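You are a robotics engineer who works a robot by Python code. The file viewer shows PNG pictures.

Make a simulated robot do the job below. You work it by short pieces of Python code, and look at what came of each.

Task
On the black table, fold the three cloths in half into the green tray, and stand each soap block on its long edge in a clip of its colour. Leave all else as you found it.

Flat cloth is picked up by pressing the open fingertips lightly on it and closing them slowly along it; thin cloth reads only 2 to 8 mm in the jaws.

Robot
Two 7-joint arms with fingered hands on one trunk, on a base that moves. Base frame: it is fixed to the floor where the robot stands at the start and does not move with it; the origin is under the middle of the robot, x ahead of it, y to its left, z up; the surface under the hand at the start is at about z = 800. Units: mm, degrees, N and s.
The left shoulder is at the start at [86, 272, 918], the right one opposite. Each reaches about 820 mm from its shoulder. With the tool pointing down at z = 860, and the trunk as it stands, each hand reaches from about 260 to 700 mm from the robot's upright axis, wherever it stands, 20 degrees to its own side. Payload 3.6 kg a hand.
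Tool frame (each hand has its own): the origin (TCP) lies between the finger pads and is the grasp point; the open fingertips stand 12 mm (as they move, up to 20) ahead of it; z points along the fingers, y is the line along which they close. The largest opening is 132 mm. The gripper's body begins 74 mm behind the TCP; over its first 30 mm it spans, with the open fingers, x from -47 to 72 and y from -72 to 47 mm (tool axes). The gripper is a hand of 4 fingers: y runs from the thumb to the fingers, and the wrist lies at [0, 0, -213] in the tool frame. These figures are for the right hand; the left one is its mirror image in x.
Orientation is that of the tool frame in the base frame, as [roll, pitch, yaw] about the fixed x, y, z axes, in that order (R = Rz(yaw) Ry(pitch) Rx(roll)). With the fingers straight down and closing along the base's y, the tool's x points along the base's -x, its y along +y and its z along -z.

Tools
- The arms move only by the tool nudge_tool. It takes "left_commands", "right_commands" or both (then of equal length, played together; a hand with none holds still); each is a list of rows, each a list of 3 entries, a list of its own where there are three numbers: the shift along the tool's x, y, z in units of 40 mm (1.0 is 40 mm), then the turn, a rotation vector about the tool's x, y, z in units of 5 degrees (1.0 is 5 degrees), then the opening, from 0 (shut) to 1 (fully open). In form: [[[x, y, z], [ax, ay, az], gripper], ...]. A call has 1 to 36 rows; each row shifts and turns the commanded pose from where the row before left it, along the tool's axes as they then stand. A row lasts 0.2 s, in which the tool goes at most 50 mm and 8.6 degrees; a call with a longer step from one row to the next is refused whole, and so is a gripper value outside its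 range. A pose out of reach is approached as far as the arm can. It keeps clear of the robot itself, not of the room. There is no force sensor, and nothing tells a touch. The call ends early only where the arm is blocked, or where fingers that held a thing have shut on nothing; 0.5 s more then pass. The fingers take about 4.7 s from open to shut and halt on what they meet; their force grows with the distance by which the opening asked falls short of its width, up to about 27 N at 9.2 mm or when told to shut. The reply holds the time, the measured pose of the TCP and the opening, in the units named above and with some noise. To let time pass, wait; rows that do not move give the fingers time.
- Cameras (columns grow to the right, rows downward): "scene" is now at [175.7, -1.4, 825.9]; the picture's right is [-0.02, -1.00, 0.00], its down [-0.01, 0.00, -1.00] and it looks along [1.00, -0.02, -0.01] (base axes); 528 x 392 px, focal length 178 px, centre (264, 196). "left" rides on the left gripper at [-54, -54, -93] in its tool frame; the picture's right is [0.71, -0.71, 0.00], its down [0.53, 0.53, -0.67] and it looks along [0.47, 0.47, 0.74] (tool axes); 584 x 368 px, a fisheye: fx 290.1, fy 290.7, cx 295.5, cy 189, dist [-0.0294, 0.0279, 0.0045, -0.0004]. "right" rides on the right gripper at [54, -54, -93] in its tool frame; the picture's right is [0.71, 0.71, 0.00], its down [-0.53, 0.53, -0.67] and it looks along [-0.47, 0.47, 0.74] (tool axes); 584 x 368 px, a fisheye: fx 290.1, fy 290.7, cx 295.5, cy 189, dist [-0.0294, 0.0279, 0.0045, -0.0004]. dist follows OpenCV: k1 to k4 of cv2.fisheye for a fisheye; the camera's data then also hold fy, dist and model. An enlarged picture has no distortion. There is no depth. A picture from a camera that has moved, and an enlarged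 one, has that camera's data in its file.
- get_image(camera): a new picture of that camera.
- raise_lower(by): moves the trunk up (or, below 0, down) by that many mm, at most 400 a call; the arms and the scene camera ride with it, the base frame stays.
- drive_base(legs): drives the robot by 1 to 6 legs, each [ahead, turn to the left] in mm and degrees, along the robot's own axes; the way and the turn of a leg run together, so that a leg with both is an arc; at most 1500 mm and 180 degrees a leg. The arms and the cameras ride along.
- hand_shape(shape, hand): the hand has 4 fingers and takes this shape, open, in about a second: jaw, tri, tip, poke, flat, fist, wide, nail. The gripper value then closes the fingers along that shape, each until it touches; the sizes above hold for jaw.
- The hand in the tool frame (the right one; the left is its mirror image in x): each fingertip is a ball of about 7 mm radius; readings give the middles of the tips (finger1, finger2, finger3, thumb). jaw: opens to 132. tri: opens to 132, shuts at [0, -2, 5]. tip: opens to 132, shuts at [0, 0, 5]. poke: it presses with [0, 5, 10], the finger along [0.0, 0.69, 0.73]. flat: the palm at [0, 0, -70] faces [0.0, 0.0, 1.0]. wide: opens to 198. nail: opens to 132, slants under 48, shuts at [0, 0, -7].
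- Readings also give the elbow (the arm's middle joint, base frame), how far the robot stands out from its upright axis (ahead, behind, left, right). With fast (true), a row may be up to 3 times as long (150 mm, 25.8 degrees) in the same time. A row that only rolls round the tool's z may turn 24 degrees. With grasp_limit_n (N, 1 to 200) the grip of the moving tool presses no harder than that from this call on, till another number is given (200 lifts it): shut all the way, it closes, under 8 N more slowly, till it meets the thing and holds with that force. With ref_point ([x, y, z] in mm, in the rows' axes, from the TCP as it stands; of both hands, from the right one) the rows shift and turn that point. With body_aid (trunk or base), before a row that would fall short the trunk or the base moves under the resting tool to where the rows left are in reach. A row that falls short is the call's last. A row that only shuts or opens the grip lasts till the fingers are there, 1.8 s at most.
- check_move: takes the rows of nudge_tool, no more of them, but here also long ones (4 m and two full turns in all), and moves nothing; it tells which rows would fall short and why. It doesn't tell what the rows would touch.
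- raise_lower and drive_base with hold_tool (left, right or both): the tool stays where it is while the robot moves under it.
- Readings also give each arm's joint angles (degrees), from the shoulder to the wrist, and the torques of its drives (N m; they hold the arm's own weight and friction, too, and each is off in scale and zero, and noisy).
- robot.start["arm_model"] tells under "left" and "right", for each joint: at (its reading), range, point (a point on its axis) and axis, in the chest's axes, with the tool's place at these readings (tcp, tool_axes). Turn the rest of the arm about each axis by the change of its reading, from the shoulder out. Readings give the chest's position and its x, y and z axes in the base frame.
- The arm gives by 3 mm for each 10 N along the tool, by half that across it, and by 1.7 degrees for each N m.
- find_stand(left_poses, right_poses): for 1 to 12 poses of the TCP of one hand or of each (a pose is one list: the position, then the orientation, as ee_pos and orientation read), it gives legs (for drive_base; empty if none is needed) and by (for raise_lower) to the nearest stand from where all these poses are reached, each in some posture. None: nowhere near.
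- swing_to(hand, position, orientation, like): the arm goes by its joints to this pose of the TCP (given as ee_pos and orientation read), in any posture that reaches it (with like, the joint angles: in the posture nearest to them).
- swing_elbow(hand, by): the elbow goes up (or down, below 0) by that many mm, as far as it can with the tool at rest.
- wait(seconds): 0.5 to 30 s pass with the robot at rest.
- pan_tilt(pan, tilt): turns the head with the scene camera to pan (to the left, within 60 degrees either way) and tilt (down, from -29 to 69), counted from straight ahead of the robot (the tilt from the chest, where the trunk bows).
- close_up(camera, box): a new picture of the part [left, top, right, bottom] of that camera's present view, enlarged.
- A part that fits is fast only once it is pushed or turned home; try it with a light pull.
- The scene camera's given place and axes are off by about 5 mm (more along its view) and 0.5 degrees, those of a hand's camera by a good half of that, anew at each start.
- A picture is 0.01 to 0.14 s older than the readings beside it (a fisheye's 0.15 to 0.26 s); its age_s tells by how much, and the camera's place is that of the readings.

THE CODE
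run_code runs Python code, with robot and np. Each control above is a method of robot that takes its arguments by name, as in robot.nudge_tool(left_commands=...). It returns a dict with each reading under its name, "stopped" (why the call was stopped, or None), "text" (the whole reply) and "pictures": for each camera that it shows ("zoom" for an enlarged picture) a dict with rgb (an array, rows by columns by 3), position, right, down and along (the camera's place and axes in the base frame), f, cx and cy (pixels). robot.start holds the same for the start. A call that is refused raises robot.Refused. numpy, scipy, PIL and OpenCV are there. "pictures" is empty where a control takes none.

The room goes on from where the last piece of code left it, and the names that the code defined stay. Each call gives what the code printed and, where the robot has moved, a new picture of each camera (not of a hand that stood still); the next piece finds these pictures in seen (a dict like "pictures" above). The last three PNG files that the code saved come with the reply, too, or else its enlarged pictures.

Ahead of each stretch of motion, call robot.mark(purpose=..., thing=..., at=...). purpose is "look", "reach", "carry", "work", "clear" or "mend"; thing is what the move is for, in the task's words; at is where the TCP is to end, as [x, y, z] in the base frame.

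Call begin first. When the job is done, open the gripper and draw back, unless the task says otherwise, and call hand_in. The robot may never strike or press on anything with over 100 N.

Request:
begin()

```text
The code runs in /workdir/runs/start0.
t: 0.0
left_ee_pos: [438.7, 134.5, 970.5]
left_orientation: [-179.9, -0.4, 179.9]
left_grip_width: 131.7
left_shape: jaw
left_fingertips: [[-73.2, 0.3, 4.0], [0.3, 72.6, 5.2], [72.3, -0.7, 4.2], [-0.4, -72.7, 5.7]]
left_joint angles: [145.1, 56.7, -94.1, 90.8, -47.0, 96.9, -27.3]
left_joint torques: [10.48, 2.45, 3.79, -3.58, 0.21, 0.17, 0.41]
left_elbow: [290.0, 377.0, 1131.2]
right_ee_pos: [464.9, -213.4, 961.7]
right_orientation: [180.0, 0.0, 179.8]
right_grip_width: 131.7
right_shape: jaw
right_fingertips: [[71.6, -0.4, 4.4], [0.3, 72.8, 5.2], [-71.5, -0.2, 5.3], [0.1, -73.0, 4.3]]
right_joint angles: [143.2, 66.0, -97.9, 91.4, 129.0, -98.6, -36.9]
right_joint torques: [11.34, 0.55, 3.91, -3.14, 0.01, -0.12, -0.09]
right_elbow: [275.9, -424.8, 1114.9]
trunk travel left (down, up): [-167.0, 509.0]
robot x, y, heading: [-1.0, -0.5, 0.2]
stands out: [550.0, 260.0, 450.0, 500.0]
chest position: [48.5, 0.0, 889.7]
chest axes: [[0.9737, 0.0001, -0.2277], [-0.0001, 1.0, 0.0], [0.2277, 0.0, 0.9737]]
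head pan, tilt: [-0.9, 0.7]
at 0 s; pictures: scene, right, left
```

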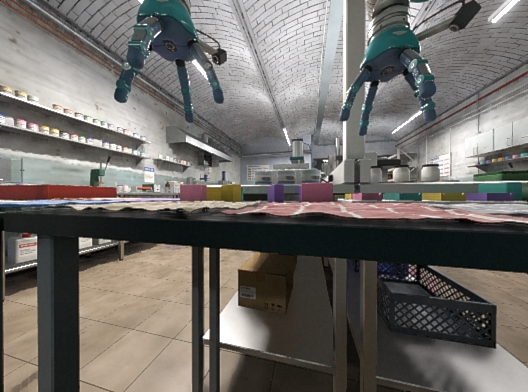

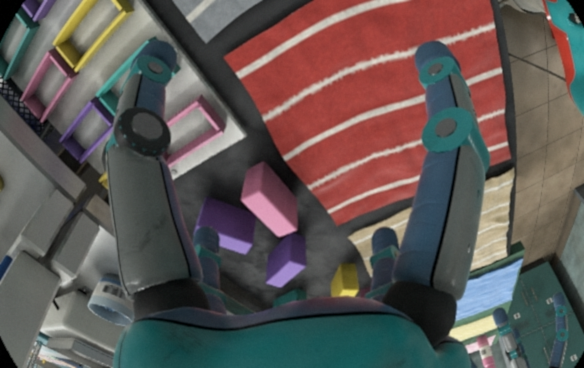

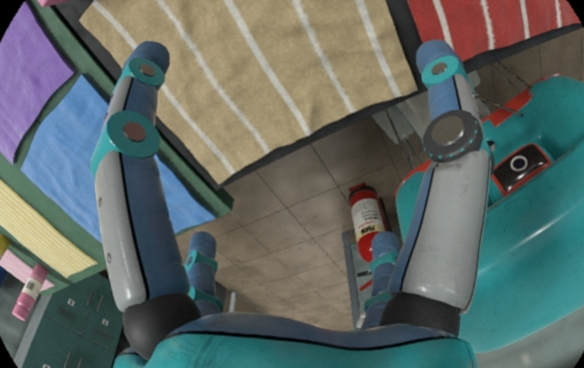

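```python
import pprint
s=robot.start
for k,v in s.items():
    if k=='pictures':
        for c,p in v.items():
            print(c,{a:(b if a!='rgb' else b.shape) for a,b in p.items()})
    elif k!='text': print(k, v)
print([m for m in dir(robot) if not m.startswith('_')])
```

```text
stopped None
t 0.0
left_ee_pos [438.7, 134.5, 970.5]
left_orientation [-179.9, -0.4, 179.9]
left_grip_width 131.7
left_shape jaw
left_fingertips [[-73.2, 0.3, 4.0], [0.3, 72.6, 5.2], [72.3, -0.7, 4.2], [-0.4, -72.7, 5.7]]
left_joint angles [145.1, 56.7, -94.1, 90.8, -47.0, 96.9, -27.3]
left_joint torques [10.48, 2.45, 3.79, -3.58, 0.21, 0.17, 0.41]
left_elbow [290.0, 377.0, 1131.2]
right_ee_pos [464.9, -213.4, 961.7]
right_orientation [180.0, 0.0, 179.8]
right_grip_width 131.7
right_shape jaw
right_fingertips [[71.6, -0.4, 4.4], [0.3, 72.8, 5.2], [-71.5, -0.2, 5.3], [0.1, -73.0, 4.3]]
right_joint angles [143.2, 66.0, -97.9, 91.4, 129.0, -98.6, -36.9]
right_joint torques [11.34, 0.55, 3.91, -3.14, 0.01, -0.12, -0.09]
right_elbow [275.9, -424.8, 1114.9]
trunk travel left (down, up) [-167.0, 509.0]
robot x, y, heading [-1.0, -0.5, 0.2]
stands out [550.0, 260.0, 450.0, 500.0]
chest position [48.5, 0.0, 889.7]
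chest axes [[0.9737, 0.0001, -0.2277], [-0.0001, 1.0, 0.0], [0.2277, 0.0, 0.9737]]
head pan, tilt [-0.9, 0.7]
scene {'position': array([175.7,  -1.4, 825.9]), 'right': array([-0.0157, -0.9999,  0.    ]), 'down': array([-1.300e-02,  2.000e-04, -9.999e-01]), 'along': array([ 0.9998, -0.0157, -0.013 ]), 'f': 178.0, 'cx': 264.0, 'cy': 196.0, 'age_s': 0.014, 'rgb': (392, 528, 3)}
right {'position': array([ 410.9, -266.3, 1053.4]), 'right': array([-0.7048,  0.7094,  0.0014]), 'down': array([0.529 , 0.5242, 0.6674]), 'along': array([ 0.4727,  0.4711, -0.7447]), 'f': 290.1, 'cx': 295.5, 'cy': 189.0, 'fy': 290.7, 'dist': array([-0.0294,  0.0279,  0.0045, -0.0004]), 'model': 'fisheye', 'age_s': 0.178, 'rgb': (368, 584, 3)}
left {'position': array([ 492.8,   80.6, 1062.6]), 'right': array([-0.7087, -0.7055,  0.0068]), 'down': array([-0.5196,  0.5286,  0.6713]), 'along': array([-0.4772,  0.4722, -0.7412]), 'f': 290.1, 'cx': 295.5, 'cy': 189.0, 'fy': 290.7, 'dist': array([-0.0294,  0.0279,  0.0045, -0.0004]), 'model': 'fisheye', 'age_s': 0.224, 'rgb': (368, 584, 3)}
arm_model {'left': {'at': [145.1, 56.65, -94.11, 90.8, -46.95, 96.91, -27.31], 'range': [[-66.0, 170.0], [-23.0, 147.0], [-147.0, 147.0], [2.0, 144.0], [-164.0, 164.0], [-115.0, 115.0], [-172.0, 172.0]], 'point': [[18.7, 214.6, 1.3], [30.2, 271.8, 36.3], [71.5, 311.1, 110.5], [180.0, 377.3, 290.5], [231.3, 307.8, 333.9], [312.6, 134.9, 376.9], [324.8, 134.8, 323.2]], 'axis': [[0.0003, -0.9553, -0.2955], [-0.8207, -0.1691, 0.5457], [-0.4409, -0.4201, -0.7932], [0.7926, 0.2325, -0.5637], [-0.4151, 0.883, -0.2194], [0.8675, 0.4568, 0.1972], [-0.2224, 0.0014, 0.975]], 'slides': [False, False, False, False, False, False, False], 'tcp': [359.9, 134.6, 169.3], 'tool_axes': [[-0.975, 0.0023, -0.2224], [0.0025, 1.0, -0.0009], [0.2224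, -0.0014, -0.975]]}, 'right': {'at': [143.2, 65.96, -97.87, 91.36, 128.97, -98.58, -36.88], 'range': [[-66.0, 170.0], [-23.0, 147.0], [-147.0, 147.0], [2.0, 144.0], [-164.0, 164.0], [-115.0, 115.0], [-172.0, 172.0]], 'point': [[18.7, -214.6, 1.3], [30.7, -271.9, 35.9], [67.6, -324.6, 103.9], [169.9, -424.8, 271.4], [232.1, -367.9, 318.8], [339.0, -213.4, 374.0], [351.6, -213.4, 320.4]], 'axis': [[-0.0003, -0.9553, 0.2955], [0.8013, -0.177, -0.5715], [0.3941, -0.5625, 0.7268], [-0.7321, 0.286, 0.6182], [0.5461, 0.7889, 0.2818], [0.777, -0.6027, 0.1816], [0.2281, 0.0007, -0.9736]], 'slides': [False, False, False, False, False, False, False], 'tcp': [387.6, -213.3, 166.7], 'tool_axes': [[-0.9736, 0.0033, -0.2281], [0.0031, 1.0, 0.0014], [0.2281, 0.0007, -0.9736]]}}
['Refused', 'start']
at 0 s; pictures: none, as the robot has not moved
```

```python
robot.mark(purpose="look", thing="the black table", at=[465,-213,1310])
r=robot.raise_lower(by=350)
print(r['text'])
r=robot.pan_tilt(pan=0,tilt=48)
print(r['text'])
```

```text
t: 5.0
left_ee_pos: [439.0, 134.9, 1319.9]
left_orientation: [-179.8, -0.6, 179.9]
left_grip_width: 131.7
left_shape: jaw
left_fingertips: [[-73.2, 0.3, 4.0], [0.3, 72.6, 5.2], [72.3, -0.7, 4.2], [-0.4, -72.7, 5.7]]
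left_joint angles: [113.3, 46.5, -67.3, 79.0, -63.6, 110.8, -26.1]
left_joint torques: [13.07, 3.66, 4.62, -2.57, 0.29, 0.22, 0.35]
left_elbow: [299.1, 360.9, 1421.0]
right_ee_pos: [465.5, -213.3, 1311.2]
right_orientation: [179.8, 0.3, 179.9]
right_grip_width: 131.7
right_shape: jaw
right_fingertips: [[71.6, -0.4, 4.4], [0.3, 72.8, 5.2], [-71.5, -0.2, 5.3], [0.1, -73.0, 4.3]]
right_joint angles: [105.7, 53.8, -61.4, 79.1, 109.4, -115.1, -34.9]
right_joint torques: [14.34, 3.11, 4.3, -1.73, 0.04, -0.25, -0.1]
right_elbow: [294.0, -408.1, 1393.1]
trunk travel left (down, up): [-517.0, 159.0]
robot x, y, heading: [-1.0, -0.5, 0.2]
stands out: [550.0, 260.0, 430.0, 480.0]
chest position: [2.9, 0.1, 1239.2]
chest axes: [[1.0, 0.0001, -0.0087], [-0.0001, 1.0, 0.0], [0.0087, 0.0, 1.0]]
head pan, tilt: [-0.9, 0.7]
t: 6.6
left_ee_pos: [438.9, 134.7, 1320.4]
left_orientation: [-179.9, -0.6, 179.9]
left_grip_width: 131.7
left_shape: jaw
left_fingertips: [[-73.2, 0.3, 4.0], [0.3, 72.6, 5.2], [72.3, -0.7, 4.2], [-0.4, -72.7, 5.7]]
left_joint angles: [113.3, 46.4, -67.3, 78.9, -63.6, 110.9, -26.1]
left_joint torques: [12.59, 3.73, 4.56, -2.03, 0.2, 0.19, 0.36]
left_elbow: [299.1, 360.9, 1421.0]
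right_ee_pos: [465.7, -213.4, 1312.0]
right_orientation: [179.8, -0.2, -180.0]
right_grip_width: 131.7
right_shape: jaw
right_fingertips: [[71.6, -0.4, 4.4], [0.3, 72.8, 5.2], [-71.5, -0.2, 5.3], [0.1, -73.0, 4.3]]
right_joint angles: [105.8, 53.5, -61.5, 78.4, 109.6, -115.5, -35.2]
right_joint torques: [14.01, 3.58, 4.11, -1.64, 0.05, -0.1, -0.07]
right_elbow: [295.0, -407.1, 1394.1]
trunk travel left (down, up): [-517.0, 159.0]
robot x, y, heading: [-1.0, -0.5, 0.2]
stands out: [550.0, 260.0, 430.0, 480.0]
chest position: [2.8, 0.1, 1239.3]
chest axes: [[1.0, 0.0001, -0.0086], [-0.0001, 1.0, 0.0], [0.0086, 0.0, 1.0]]
head pan, tilt: [-0.1, 48.0]
at 7 s; pictures: scene, right, left
```

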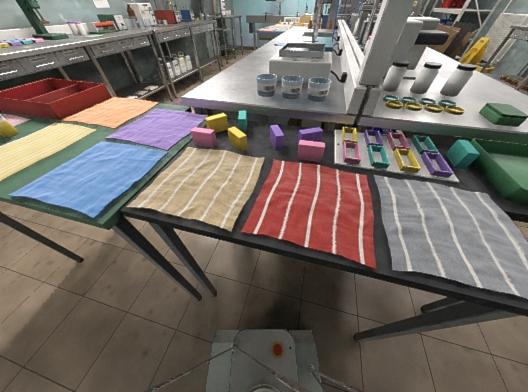

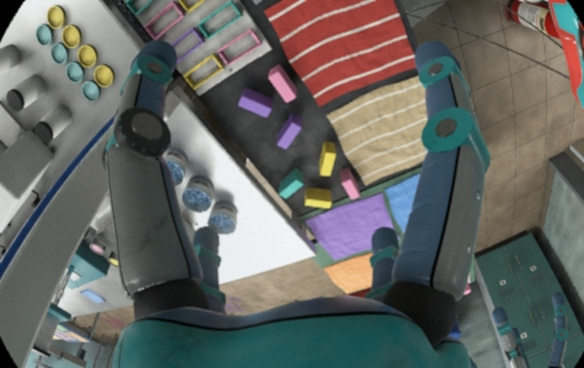

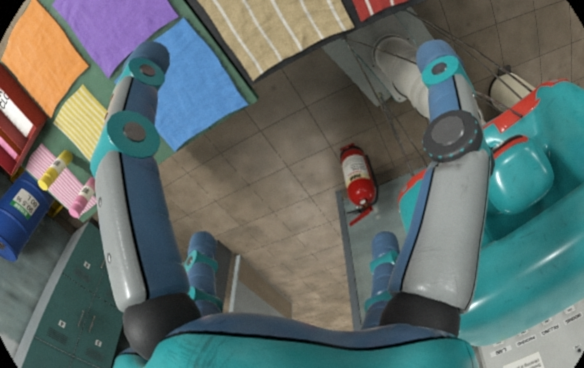

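```python
import numpy as np, cv2
from PIL import Image
P0=dict(seen)
def cu(cam,box,name=None):
    r=robot.close_up(camera=cam,box=box)
    p=r['pictures']['zoom']
    if name: Image.fromarray(p['rgb']).save(name)
    return p
print({k:v for k,v in seen['scene'].items() if k!='rgb'})
z1=cu('scene',[180,90,340,200],'z1.png')
z2=cu('scene',[320,100,480,210],'z2.png')
z3=cu('scene',[400,90,528,230],'z3.png')
print({k:(v if k!='rgb' else v.shape) for k,v in z1.items()})
```

```text
{'position': array([ 157.6,   -0. , 1110.7]), 'right': array([-0.0011, -1.    ,  0.    ]), 'down': array([-0.7432,  0.0008, -0.669 ]), 'along': array([ 6.690e-01, -7.000e-04, -7.432e-01]), 'f': 178.0, 'cx': 264.0, 'cy': 196.0, 'age_s': 0.022}
{'position': array([ 157.6,   -0. , 1110.7]), 'right': array([-0.0011, -1.    ,  0.    ]), 'down': array([-0.7432,  0.0008, -0.669 ]), 'along': array([ 6.690e-01, -7.000e-04, -7.432e-01]), 'f': 587.4, 'cx': 277.2, 'cy': 364.3, 'age_s': 0.022, 'rgb': (392, 528, 3)}
at 7 s; pictures: z1.png, z2.png, z3.png
```

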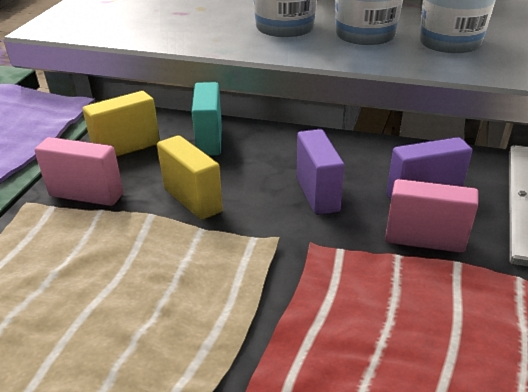

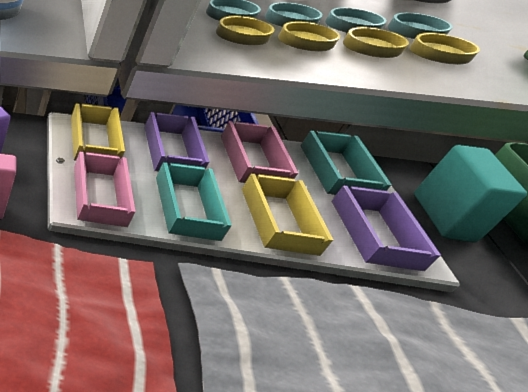

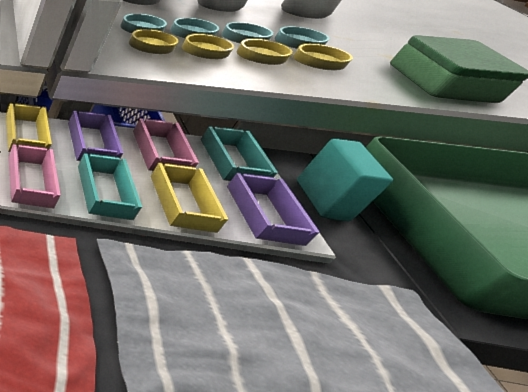

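```python
robot.mark(purpose="look", thing="the green tray", at=[465,-213,1310])
r=robot.pan_tilt(pan=-45,tilt=42)
P1=r['pictures']['scene']
print({k:v for k,v in P1.items() if k!='rgb'})
```

```text
Traceback (most recent call last):
  File "code4", line 4, in <module>
    P1=r['pictures']['scene']
       ~~~~~~~~~~~~~^^^^^^^^^
KeyError: 'scene'
at 8 s; pictures: scene
```

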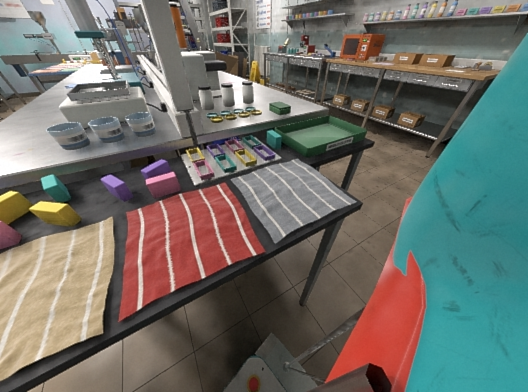

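```python
P1=seen['scene']
print({k:v for k,v in P1.items() if k!='rgb'})
z4=cu('scene',[255,95,385,190],'z4.png')
def ray(p,u,v):
    if p.get('model')=='fisheye':
        K=np.array([[p['f'],0,p['cx']],[0,p['fy'],p['cy']],[0,0,1]])
        x=(u-p['cx'])/p['f']; y=(v-p['cy'])/p['fy']
        td=np.hypot(x,y); th=td; k=p['dist']
        for i in range(20):
            f=th*(1+k[0]*th**2+k[1]*th**4+k[2]*th**6+k[3]*th**8)-td
            df=1+3*k[0]*th**2+5*k[1]*th**4+7*k[2]*th**6+9*k[3]*th**8
            th-=f/df
        s=np.sin(th)/max(td,1e-9)
        d=np.array(p['right'])*x*s+np.array(p['down'])*y*s+np.array(p['along'])*np.cos(th)
    else:
        d=np.array(p['right'])*(u-p['cx'])/p['f']+np.array(p['down'])*(v-p['cy'])/p['f']+np.array(p['along'])
    return np.array(p['position'],float),d/np.linalg.norm(d)
def hit(p,u,v,z=800):
    o,d=ray(p,u,v); return o+d*(z-o[2])/d[2]
def proj(p,X):
    X=np.asarray(X,float); D=X-np.array(p['position'])
    x=D@np.array(p['right']); y=D@np.array(p['down']); z=D@np.array(p['along'])
    if p.get('model')=='fisheye':
        r=np.hypot(x,y); th=np.arctan2(r,z); k=p['dist']
        td=th*(1+k[0]*th**2+k[1]*th**4+k[2]*th**6+k[3]*th**8)
        s=td/np.maximum(r,1e-9)
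        return np.stack([p['cx']+p['f']*x*s,p['cy']+p['fy']*y*s],-1)
    zz=np.where(z>1e-6,z,1e-6)
    return np.stack([p['cx']+p['f']*x/zz,p['cy']+p['f']*y/zz],-1)
def topview(p,x0,x1,y0,y1,z=800,s=1.0,grid=50,name=None,T=None):
    # up = +x, left=+y
    H=int((x1-x0)*s);W=int((y1-y0)*s)
    xs=x1-(np.arange(H)+.5)/s; ys=y1-(np.arange(W)+.5)/s
    X,Y=np.meshgrid(xs,ys,indexing='ij')
    Q=np.stack([X,Y,np.full_like(X,z)],-1)
    if T is not None: Q=T(Q)
    uv=proj(p,Q).astype(np.float32)
    im=cv2.remap(np.ascontiguousarray(p['rgb']),uv[...,0],uv[...,1],cv2.INTER_CUBIC)
    if grid:
        ov=im.copy()
        for x in range(int(np.ceil(x0/grid))*grid,int(x1),grid):
            r_=int((x1-x)*s); cv2.line(ov,(0,r_),(W,r_),(0,255,255),1)
        for y in range(int(np.ceil(y0/grid))*grid,int(y1),grid):
            c=int((y1-y)*s); cv2.line(ov,(c,0),(c,H),(0,255,255),1)
        im=cv2.addWeighted(im,.7,ov,.3,0)
        for x in range(int(np.ceil(x0/grid))*grid,int(x1),grid):
            r_=int((x1-x)*s); cv2.putText(im,str(x),(0,r_),0,.35,(255,255,0),1)
        for y in range(int(np.ceil(y0/grid))*grid,int(y1),grid):
            c=int((y1-y)*s); cv2.putText(im,str(y),(c-10,10),0,.35,(255,255,0),1)
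    if name: Image.fromarray(im).save(name)
    return im
topview(P0['scene'],150,950,-800,500,name='t0.png',grid=100,s=0.9)
topview(P1,100,900,-1100,200,name='t1.png',grid=100,s=0.9)
```

```text
{'position': array([ 137.3,  -61. , 1119.4]), 'right': array([-7.077e-01, -7.065e-01,  7.000e-04]), 'down': array([-0.4738,  0.4738, -0.7423]), 'along': array([ 0.5242, -0.5256, -0.67  ]), 'f': 178.0, 'cx': 264.0, 'cy': 196.0, 'age_s': 0.043}
at 8 s; pictures: z4.png, t0.png, t1.png
```

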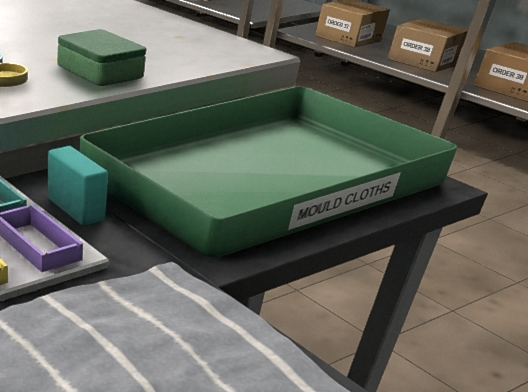

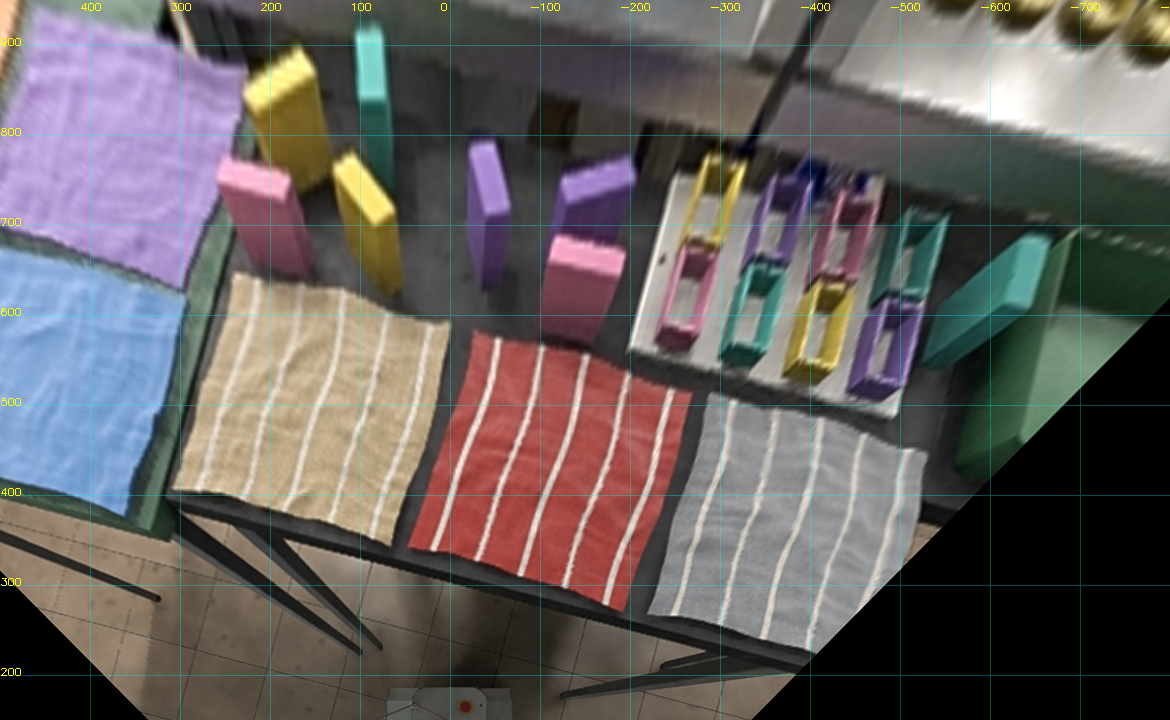

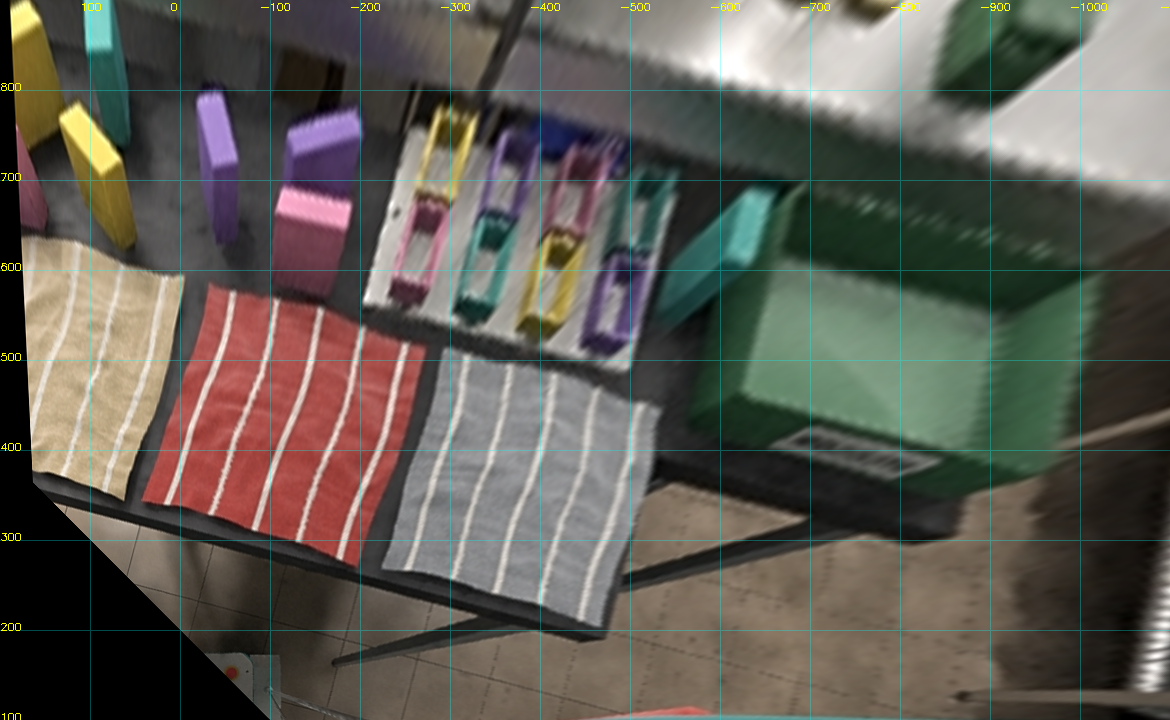

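```python
L0=robot.get_image(camera='left')['pictures']['left']
R0=robot.get_image(camera='right')['pictures']['right']
a=topview(L0,-900,900,-700,1100,z=0,s=0.4,grid=200)
b=topview(P0['scene'],-900,900,-1000,800,z=0,s=0.4,grid=200)
Image.fromarray(np.hstack([a,b])).save('f0.png')
c=topview(P1,-900,900,-1400,400,z=0,s=0.4,grid=200)
d=topview(R0,-900,900,-1400,400,z=0,s=0.4,grid=200)
Image.fromarray(np.hstack([c,d])).save('f1.png')
z5=cu('left',[300,0,584,260],'z5.png')
```

```text
at 8 s; pictures: f0.png, f1.png, z5.png
```

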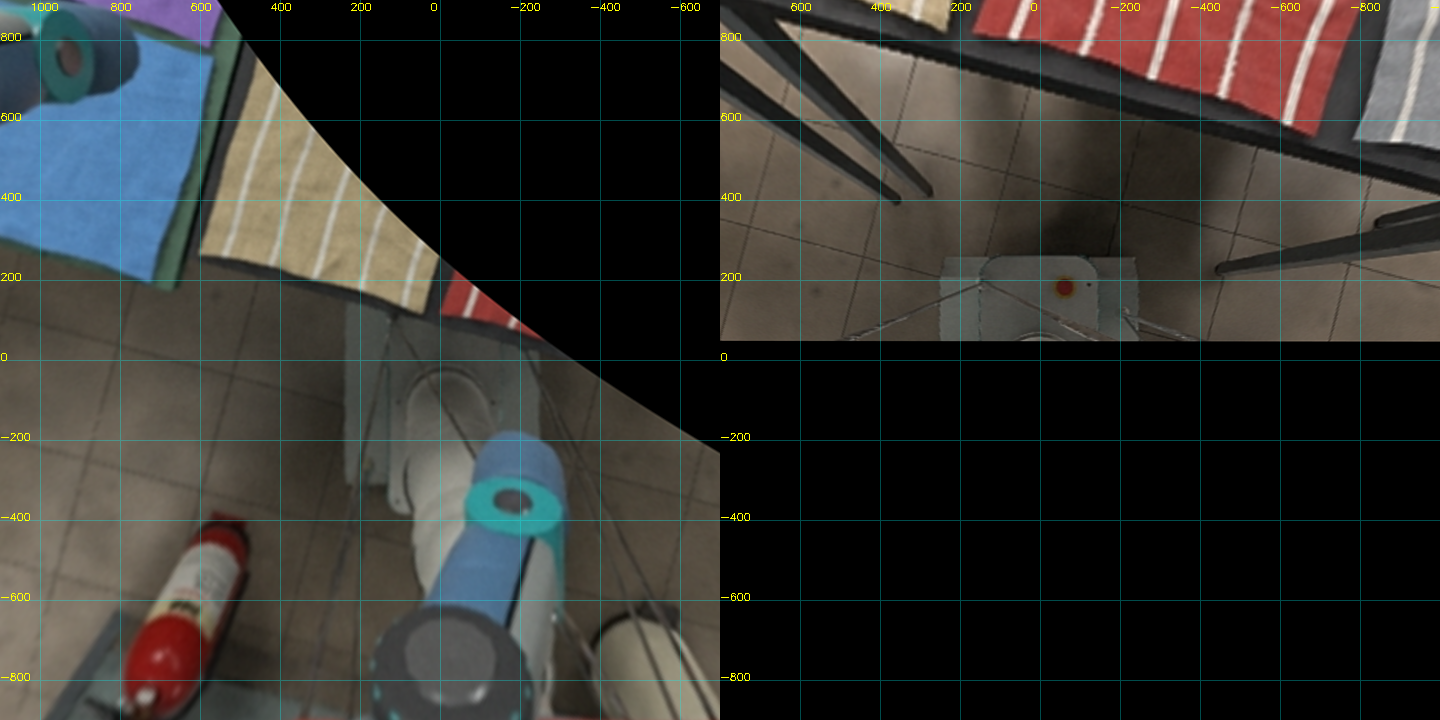

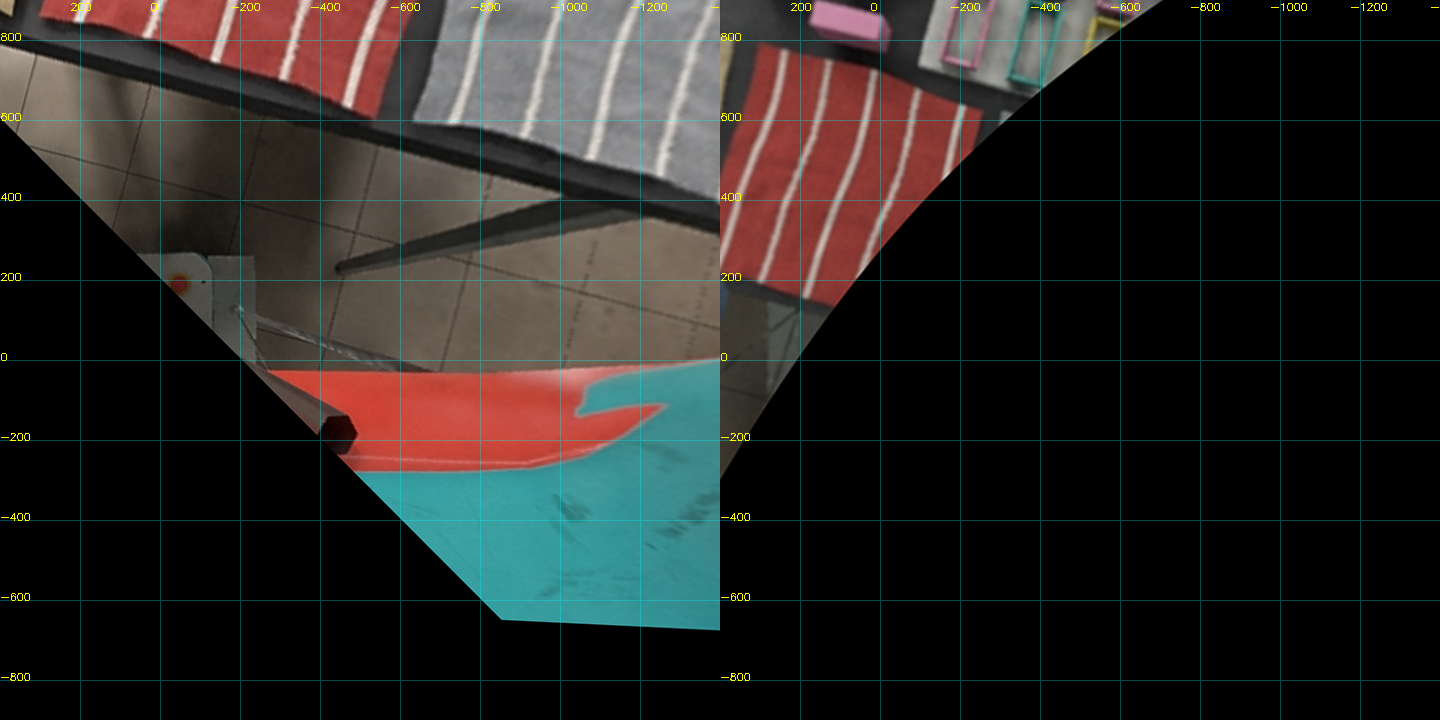

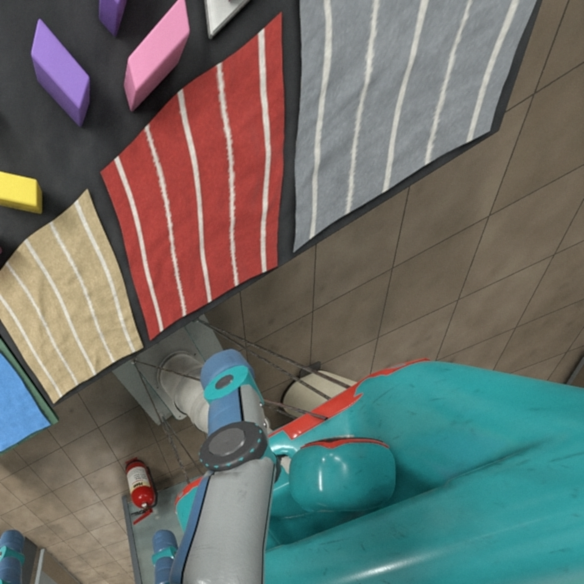

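```python
z6=cu('left',[400,100,584,368],'z6.png')
z7=cu('right',[440,0,584,200],'z7.png')
z8=cu('right',[0,0,300,200],'z8.png')
for z in (z5,z6,z7,z8): print({k:(v if k!='rgb' else v.shape) for k,v in z.items()})
```

```text
{'position': array([ 493.3,   80.7, 1412.2]), 'right': array([-0.7086, -0.7055,  0.01  ]), 'down': array([-0.5174,  0.5292,  0.6725]), 'along': array([-0.4798,  0.4714, -0.74  ]), 'f': 230.6, 'cx': 89.4, 'cy': 494.3, 'age_s': 0.219, 'rgb': (584, 584, 3)}
{'position': array([ 493.3,   80.7, 1412.2]), 'right': array([-0.7086, -0.7055,  0.01  ]), 'down': array([-0.5174,  0.5292,  0.6725]), 'along': array([-0.4798,  0.4714, -0.74  ]), 'f': 221.2, 'cx': 109.4, 'cy': 109.4, 'age_s': 0.219, 'rgb': (584, 584, 3)}
{'position': array([ 411.7, -266.8, 1403.3]), 'right': array([-0.7065,  0.7077,  0.0056]), 'down': array([0.5298, 0.5238, 0.667 ]), 'along': array([ 0.4692,  0.4742, -0.745 ]), 'f': 265.1, 'cx': 15.3, 'cy': 568.3, 'age_s': 0.173, 'rgb': (584, 584, 3)}
{'position': array([ 411.7, -266.8, 1403.3]), 'right': array([-0.7065,  0.7077,  0.0056]), 'down': array([0.5298, 0.5238, 0.667 ]), 'along': array([ 0.4692,  0.4742, -0.745 ]), 'f': 264.9, 'cx': 567.9, 'cy': 567.9, 'age_s': 0.173, 'rgb': (584, 584, 3)}
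at 8 s; pictures: z6.png, z7.png, z8.png
```

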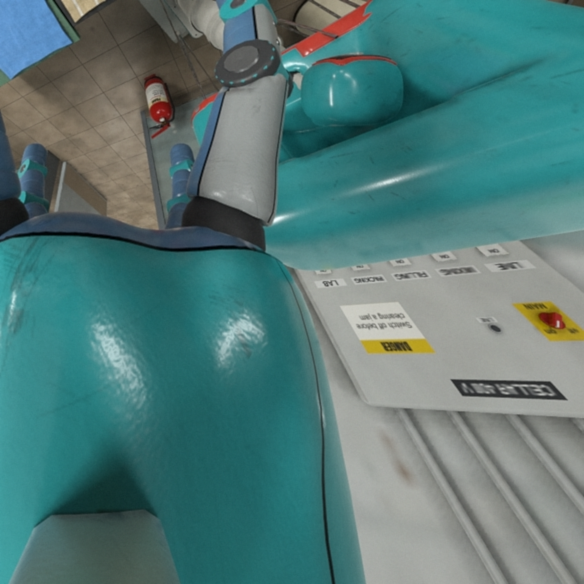

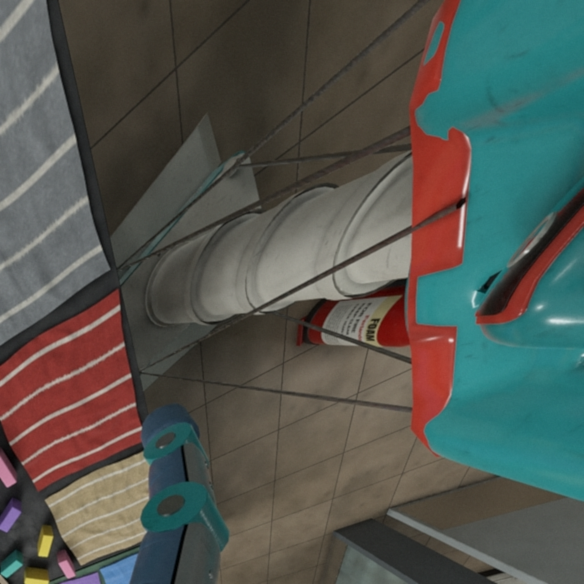

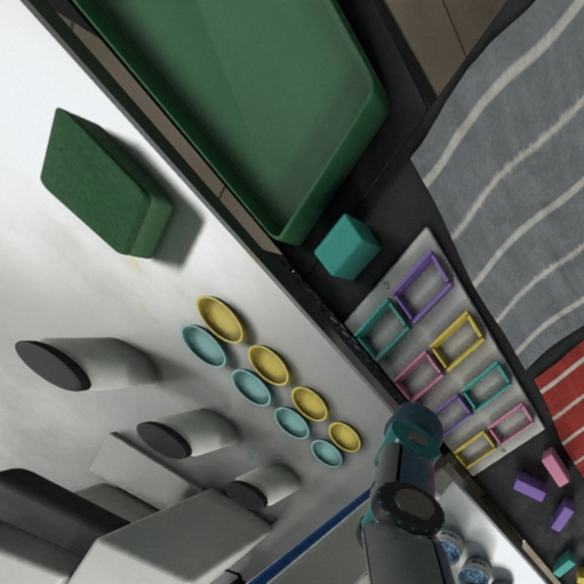

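```python
def tri(obs):
    A=np.zeros((3,3));b=np.zeros(3)
    rs=[ray(*o) for o in obs]
    for o,d in rs:
        M=np.eye(3)-np.outer(d,d);A+=M;b+=M@o
    X=np.linalg.solve(A,b)
    return X,[round(float(np.linalg.norm(np.cross(X-o,d))),1) for o,d in rs]
TA=np.radians(-15)
Rt=np.array([[np.cos(TA),-np.sin(TA),0],[np.sin(TA),np.cos(TA),0],[0,0,1]])
t2b=lambda Q: np.asarray(Q,float)@Rt.T
b2t=lambda Q: np.asarray(Q,float)@Rt
np.set_printoptions(precision=1,suppress=True,linewidth=150)
for nm,o in dict(rimNL=[(z4,215,221),(z8,383,103)],rimFL=[(z4,82,135),(z8,281,240)],plateNR=[(z4,108,259),(z8,428,228)],greyFR=[(z4,170,263),(z8,411,160)]).items():
    X,e=tri(o);print(nm,b2t(X),e)
a=topview(z8,280,900,-800,0,z=800,s=1.2,grid=50,T=t2b,name='a.png')
b=topview(P1,280,900,-800,0,z=845,s=1.2,grid=50,T=t2b,name='b.png')
c=topview(P0['scene'],280,900,-450,450,z=800,s=1.2,grid=50,T=t2b,name='c.png')
```

```text
rimNL [ 545.4 -417.1  841.2] [3.1, 3.1]
rimFL [ 751.8 -423.   841.7] [1.7, 1.7]
plateNR [ 578.6 -339.8  812.6] [0.9, 0.9]
greyFR [ 555.6 -388.8  806.4] [0.2, 0.2]
at 8 s; pictures: a.png, b.png, c.png
```

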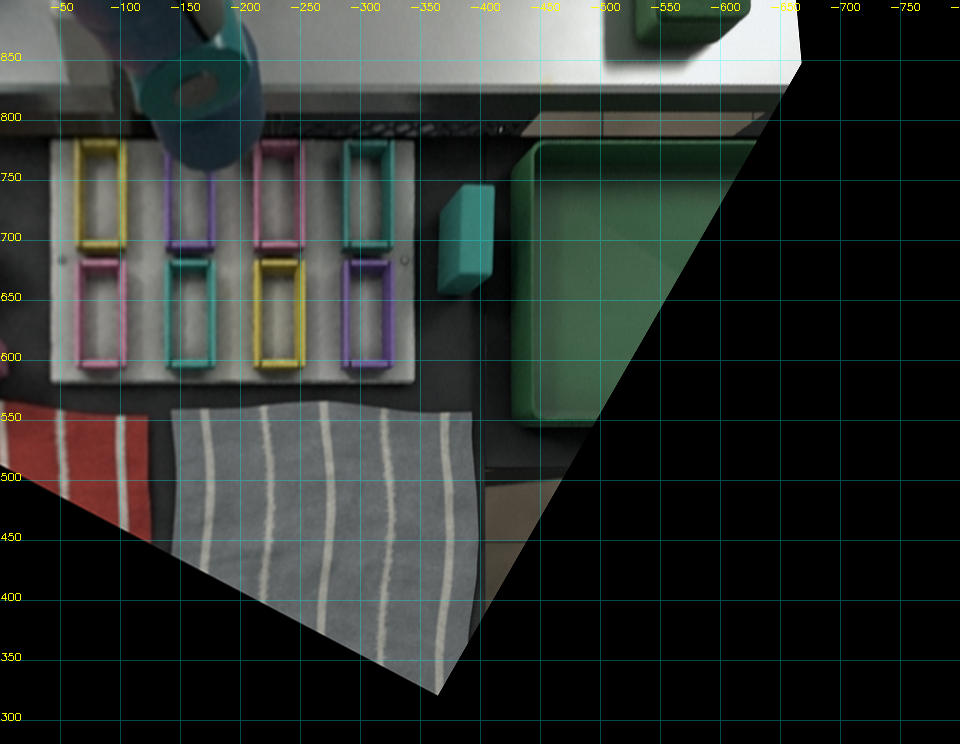

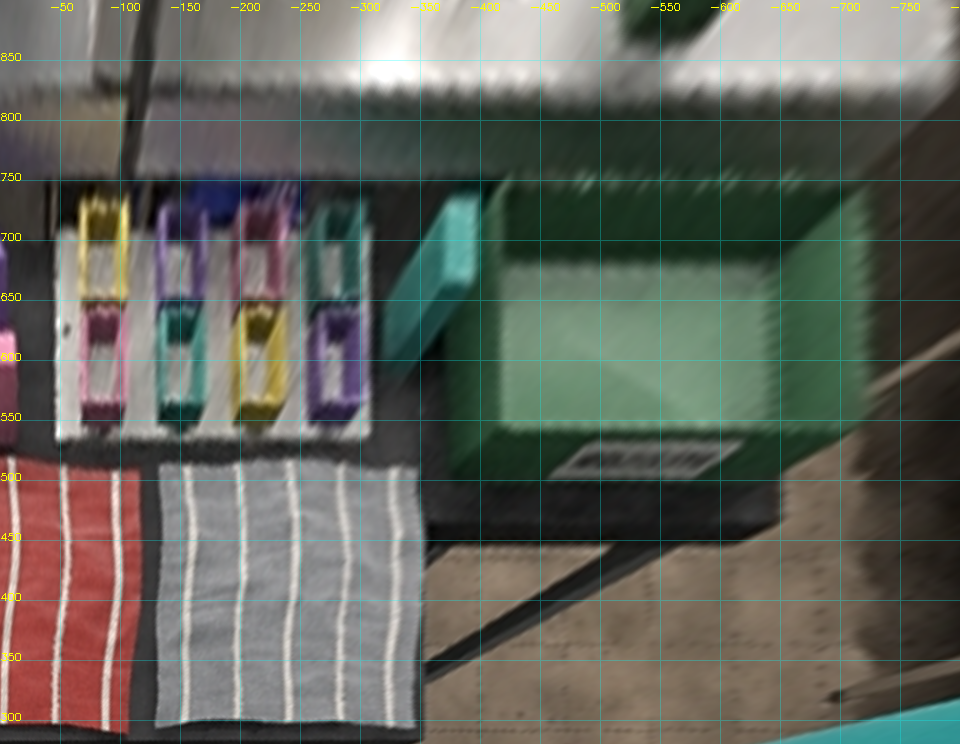

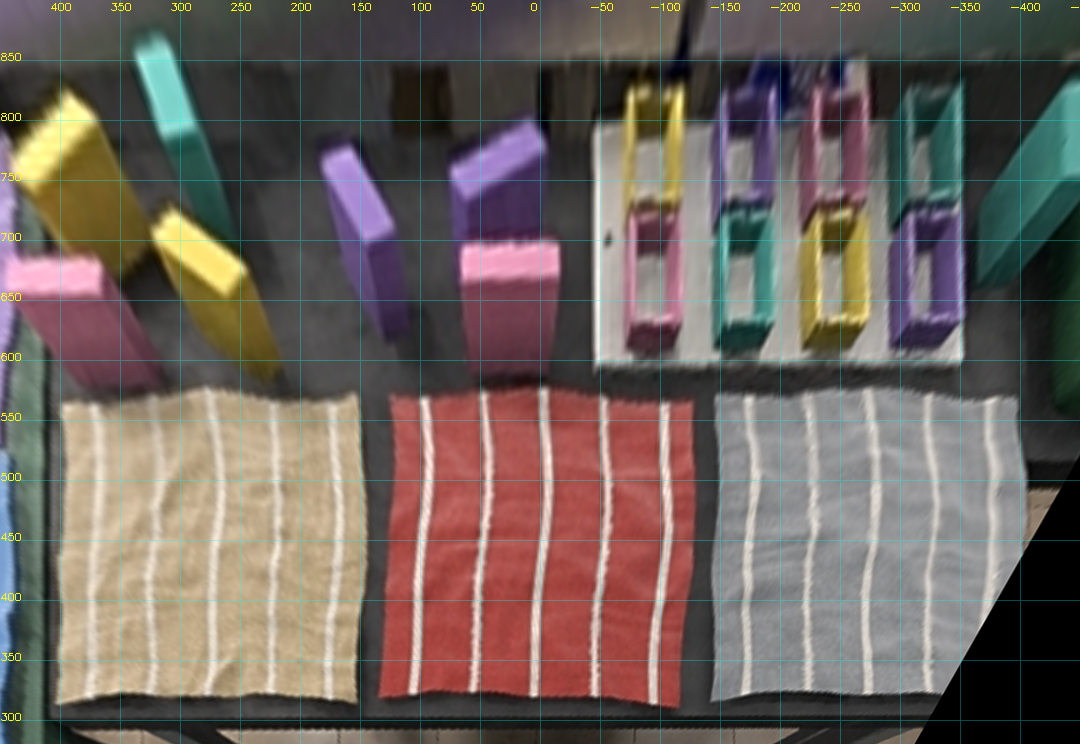

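```python
from scipy.spatial.transform import Rotation as Ro
from scipy.optimize import least_squares
AM=robot.start['arm_model']
def rod(a,t):
    a=np.asarray(a,float);a=a/np.linalg.norm(a)
    K=np.array([[0,-a[2],a[1]],[a[2],0,-a[0]],[-a[1],a[0],0]])
    return np.eye(3)+np.sin(t)*K+(1-np.cos(t))*K@K
def fk(side,q,full=False):
    m=AM[side];R=np.eye(3);t=np.zeros(3);pts=[]
    for i in range(7):
        p=np.array(m['point'][i]);pts.append(R@p+t)
        Ri=rod(m['axis'][i],np.radians(q[i]-m['at'][i]))
        t=t+R@(p-Ri@p);R=R@Ri
    P=R@np.array(m['tcp'])+t; Q=R@np.array(m['tool_axes']).T
    return (P,Q,pts) if full else (P,Q)
def Rof(rpy): return Ro.from_euler('xyz',rpy,degrees=True).as_matrix()
def rpy(R): return Ro.from_matrix(R).as_euler('xyz',degrees=True)
print(r.keys())
C=np.array(r['chest position']);CA=np.array(r['chest axes']).T
for s_ in ('left','right'):
    P,Q,pts=fk(s_,r[s_+'_joint angles'],True)
    print(C+CA@P,r[s_+'_ee_pos'],rpy(CA@Q),[C+CA@p for p in pts])
s=robot.start
C0=np.array(s['chest position']);CA0=np.array(s['chest axes']).T
print(C0+CA0@np.array(AM['left']['tcp']), s['left_ee_pos'], C0+CA0@np.array(AM['left']['point'][1]))
```

```text
dict_keys(['stopped', 'text', 't', 'left_ee_pos', 'left_orientation', 'left_grip_width', 'left_shape', 'left_fingertips', 'left_joint angles', 'left_joint torques', 'left_elbow', 'right_ee_pos', 'right_orientation', 'right_grip_width', 'right_shape', 'right_fingertips', 'right_joint angles', 'right_joint torques', 'right_elbow', 'trunk travel left (down, up)', 'robot x, y, heading', 'stands out', 'chest position', 'chest axes', 'head pan, tilt', 'pictures'])
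[ 437.5  134.8 1321.9] [439.0, 134.7, 1320.7] [-179.9   -0.6  179.9] [array([  21.5,  214.7, 1240.4]), array([  40.2,  274.4, 1267.1]), array([ 115.6,  308.5, 1310.9]), array([ 299.1,  361.1, 1421. ]), array([ 358.7,  299.4, 1465.4]), array([ 439.6,  135.1, 1534.8]), array([ 439. ,  135. , 1479.7])]
[ 463.9 -213.2 1313.8] [465.5, -213.6, 1311.5] [179.8  -0.1 180. ] [array([  21.5, -214.5, 1240.4]), array([  41.1, -274.9, 1264.7]), array([ 113.8, -322. , 1300.2]), array([ 294.5, -406.8, 1393.6]), array([ 362.5, -358.1, 1442.1]), array([ 464.3, -213.7, 1526.7]), array([ 464.3, -213.6, 1471.6])]
[437.5 134.6 972.6] [438.7, 134.5, 970.5] [ 86.1 271.8 918.2]
at 8 s; pictures: none, as the robot has not moved
```

```python
def Rz(a): return rod([0,0,1],np.radians(a))
def Rx(a): return rod([1,0,0],np.radians(a))
def Ry(a): return rod([0,1,0],np.radians(a))
def ik(side,P,R,q0,w=0.02):
    m=AM[side];lo=np.array([a[0] for a in m['range']])+2;hi=np.array([a[1] for a in m['range']])-2
    q0=np.clip(np.array(q0,float),lo+.1,hi-.1)
    def f(q):
        p,Q=fk(side,q)
        return np.r_[p-P,300*Ro.from_matrix(Q.T@R).as_rotvec(),w*(q-q0)]
    s=least_squares(f,q0,bounds=(lo,hi),max_nfev=60)
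    e=f(s.x)
    return s.x,np.linalg.norm(e[:3]),np.degrees(np.linalg.norm(e[3:6])/300)
QN={'left':[70,40,-60,70,-60,80,0],'right':[70,40,-60,70,110,-80,0]}
def ikT(side,Pt,Rtab,stand,cz,q0=None):
    u0,v0,h=stand
    Rb=Rz(h); c=np.array([u0,v0,cz])+Rb@np.array([3,0,0])
    return ik(side,Rb.T@(np.array(Pt,float)-c),Rb.T@Rtab,QN[side] if q0 is None else q0)
RC=np.array([[0,-1,0],[-1,0,0],[0,0,-1]],float).T  # table frame: tool x=-v, y=-u, z down
def show(tag,stand,cz,u,v,z,tilt):
    out=[]
    for side,sg in (('left',1),('right',-1)):
        q,e,a=ikT(side,[u,v+sg*105,z],Ry(-tilt)@RC,stand,cz)
        out.append(f"{side[0]} {np.round(q)} e{e:.1f} a{a:.1f}")
    print(tag,stand,cz,*out)
print((Ry(-30)@RC)[:,2])
for cz in (1100,1150):
    show('tan',(0,0,15),cz,440,275,820,0)
    show('tan up',(0,0,15),cz,440,275,980,0)
    show('tray start',(0,-410,-12),cz,705,-571,905,40)
    show('tray end',(0,-410,-12),cz,615,-571,830,25)
    show('grey',(0,-410,0),cz,440,-272,820,0)
    show('grey',(0,-410,-12),cz,440,-272,820,0)
    show('red',(0,-290,20),cz,440,0,820,0)
# leg feet
for p,uv in ((P0['scene'],(354,339)),(P1,(303,304)),(P0['scene'],(215,296))): print(b2t(hit(p,*uv,z=0)))
zl=cu('scene',[200,260,340,392],'zl.png')
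```

```text
[ 0.5  0.  -0.9]
tan (0, 0, 15) 1100 l [ 73.  50. -76.  82. -93.  80.  32.] e0.0 a0.0 r [ 86.   8. -81.  62.  88. -81. -95.] e0.0 a0.0
tan up (0, 0, 15) 1100 l [ 87.  55. -71.  83. -82.  95.  31.] e0.0 a0.0 r [ 99.  13. -70.  63.  95. -95. -95.] e0.0 a0.0
tray start (0, -410, -12) 1100 l [  88.   18.  -81.   49. -124.   65.   71.] e0.0 a0.0 r [  87.   21.  -84.   37.   80.  -45. -151.] e0.0 a0.0
tray end (0, -410, -12) 1100 l [  81.   20.  -78.   64. -119.   74.   76.] e0.0 a0.0 r [  82.   30.  -86.   59.   78.  -56. -140.] e0.0 a0.0
grey (0, -410, 0) 1100 l [ 66.  57. -70. 106. -99.  83.  61.] e0.0 a0.0 r [  85.   14.  -81.   75.   86.  -81. -102.] e0.0 a0.0
grey (0, -410, -12) 1100 l [ 55.  75. -65. 119. -99.  79.  68.] e0.0 a0.0 r [  89.   -4.  -81.   55.   88.  -81. -117.] e0.0 a0.0
red (0, -290, 20) 1100 l [ 76.  43. -78.  73. -92.  80.  25.] e0.0 a0.0 r [ 85.  12. -80.  66.  87. -81. -91.] e0.0 a0.0
tan (0, 0, 15) 1150 l [ 69.  47. -78.  79. -96.  75.  31.] e0.0 a0.0 r [ 82.   5. -84.  57.  86. -76. -97.] e0.0 a0.0
tan up (0, 0, 15) 1150 l [ 82.  54. -72.  85. -86.  90.  32.] e0.0 a0.0 r [ 95.  12. -73.  65.  93. -91. -94.] e0.0 a0.0
tray start (0, -410, -12) 1150 l [  84.   15.  -83.   45. -126.   61.   72.] e0.0 a0.0 r [  83.   17.  -86.   31.   80.  -40. -153.] e0.1 a0.0
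tray end (0, -410, -12) 1150 l [  76.   17.  -80.   59. -122.   69.   76.] e0.0 a0.0 r [  79.   26.  -88.   54.   77.  -50. -141.] e0.0 a0.0
grey (0, -410, 0) 1150 l [  61.   54.  -72.  102. -104.   79.   60.] e0.0 a0.0 r [  81.   11.  -85.   71.   84.  -76. -104.] e0.0 a0.0
grey (0, -410, -12) 1150 l [  49.   71.  -66.  116. -105.   76.   68.] e0.0 a0.0 r [  85.   -7.  -84.   49.   87.  -76. -119.] e0.0 a0.0
red (0, -290, 20) 1150 l [ 72.  39. -80.  69. -94.  75.  24.] e0.0 a0.0 r [ 81.  10. -84.  61.  85. -76. -92.] e0.0 a0.0
[ 325.5 -366.8    0. ]
[ 328.9 -381.5    0. ]
[323.  369.1  -0. ]
at 8 s; pictures: zl.png
```

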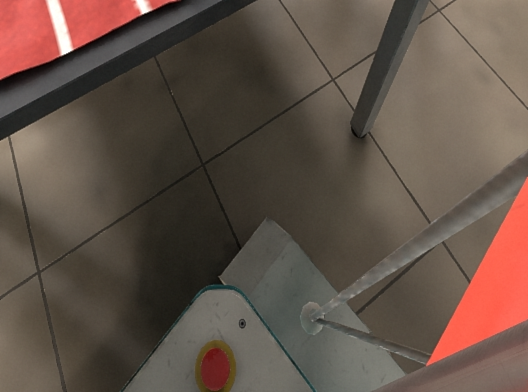

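```python
from scipy.spatial.transform import Slerp
ST={'r':r}
G={'left':1.0,'right':1.0}
def upd(r,quiet=False):
    ST['r']=r
    if r.get('stopped'): print('STOPPED:',r['stopped'])
    return r
def pose(side,r=None):
    r=r or ST['r']; return np.array(r[side+'_ee_pos'],float),Rof(r[side+'_orientation'])
def rep(sides=('left','right'),r=None,j=True):
    r=r or ST['r']
    for s_ in sides:
        P,R=pose(s_,r)
        print(s_,'T',b2t(P),'rpyT',rpy(Rt.T@R),'w',r[s_+'_grip_width'],('q',r[s_+'_joint angles']) if j else '')
    x,y,h=r['robot x, y, heading']
    print('t',r['t'],'base T',b2t([x,y,0])[:2],round(h+15,1),'chest',r['chest position'])
def sample(paths,v=45,w=7.5,n=None,rnd=0.0):
    # paths: side -> list of (P,R,g), first is the start. returns side -> list of (P,R,g) per row
    sides=list(paths);K=len(paths[sides[0]])
    seg=[]
    for k in range(1,K):
        c=1e-3
        for s_ in sides:
            a,b=paths[s_][k-1],paths[s_][k]
            c=max(c,np.linalg.norm(b[0]-a[0])/v,np.degrees(Ro.from_matrix(a[1].T@b[1]).magnitude())/w)
        seg.append(c)
    S=np.r_[0,np.cumsum(seg)];T=S[-1]
    if n is None: n=int(np.ceil(T))+(2 if T>1.5 else (1 if T>.3 else 0))
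    n=max(n,1)
    wts=np.ones(n)
    if n>=5: wts[[0,-1]]=.35;wts[[1,-2]]=.75
    elif n>=3: wts[[0,-1]]=.55
    ss=np.cumsum(wts)/wts.sum()*T
    out={}
    for s_ in sides:
        Ps=np.array([p[0] for p in paths[s_]]);sl=Slerp(S,Ro.from_matrix([p[1] for p in paths[s_]]));gs=[p[2] for p in paths[s_]]
        def Pf(s): return np.array([np.interp(s,S,Ps[:,i]) for i in range(3)])
        o=[]
        for s in ss:
            s=min(s,T);h=min(rnd,s,T-s)
            P=np.mean([Pf(s+d) for d in np.linspace(-h,h,9)],0)
            o.append((P,sl(s).as_matrix(),float(np.interp(s,S,gs))))
        out[s_]=o
    return out
def torows(start,seq):
    P,R=start[:2];rows=[]
    for P2,R2,g in seq:
        rows.append([(R.T@(P2-P)/40).tolist(),(np.degrees(Ro.from_matrix(R.T@R2).as_rotvec())/5).tolist(),float(np.clip(g,0,1))])
        P,R=P2,R2
    return rows
CMD={}
def play(seqs,starts,check=False,**kw):
    a={s_+'_commands':torows(starts[s_],seqs[s_]) for s_ in seqs}
    if check:
        r=robot.check_move(**a);print(r['text']);return r
    r=upd(robot.nudge_tool(**a,**kw))
    for s_ in seqs: CMD[s_]=seqs[s_][-1][:2];G[s_]=seqs[s_][-1][2]
    return r
def go(left=None,right=None,v=45,w=7.5,n=None,rnd=1.0,check=False,usecmd=False,**kw):
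    # waypoints in the table frame: (P,R,g)
    paths={};starts={}
    for s_,wp in (('left',left),('right',right)):
        if wp is None: continue
        P,R=CMD[s_] if usecmd else pose(s_)
        starts[s_]=(P,R)
        paths[s_]=[(P,R,G[s_])]+[(t2b(p),Rt@Q,g) for p,Q,g in wp]
    return play(sample(paths,v,w,n,rnd),starts,check,**kw)
robot.mark(purpose="reach", thing="tan cloth", at=t2b([440,275,900]).tolist())
upd(robot.raise_lower(by=-110))
upd(robot.pan_tilt(pan=12,tilt=35))
upd(robot.hand_shape(shape='tip',hand='left'))
r=upd(robot.hand_shape(shape='tip',hand='right'))
print(r['text'])
```

```text
t: 13.4
left_ee_pos: [438.9, 134.7, 1210.5]
left_orientation: [-179.8, -0.6, 179.9]
left_grip_width: 131.7
left_shape: tip
left_fingertips: [[-90.8, 0.0, -5.7], [0.3, 72.6, 5.2], [91.4, 0.0, -4.5], [-0.4, -72.7, 5.7]]
left_joint angles: [110.5, 45.4, -59.3, 80.4, -67.4, 115.2, -22.7]
left_joint torques: [12.8, 4.25, 4.42, -1.91, 0.18, 0.17, 0.38]
left_elbow: [314.9, 361.1, 1293.0]
right_ee_pos: [465.6, -213.4, 1201.4]
right_orientation: [179.8, -0.2, -180.0]
right_grip_width: 132.1
right_shape: tip
right_fingertips: [[94.6, 0.3, -7.2], [0.3, 72.8, 5.2], [-93.8, 0.0, -7.1], [0.1, -73.0, 4.3]]
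right_joint angles: [107.2, 54.8, -61.4, 80.4, 110.4, -115.3, -33.9]
right_joint torques: [13.86, 3.54, 3.98, -1.5, 0.01, -0.14, -0.07]
right_elbow: [298.8, -411.1, 1283.8]
trunk travel left (down, up): [-407.0, 269.0]
robot x, y, heading: [-1.0, -0.5, 0.2]
stands out: [570.0, 260.0, 430.0, 480.0]
chest position: [8.5, -0.1, 1130.1]
chest axes: [[0.9993, 0.0001, -0.0361], [-0.0001, 1.0, 0.0], [0.0361, 0.0, 0.9993]]
head pan, tilt: [12.0, 35.0]
at 13 s; pictures: scene, right, left
```

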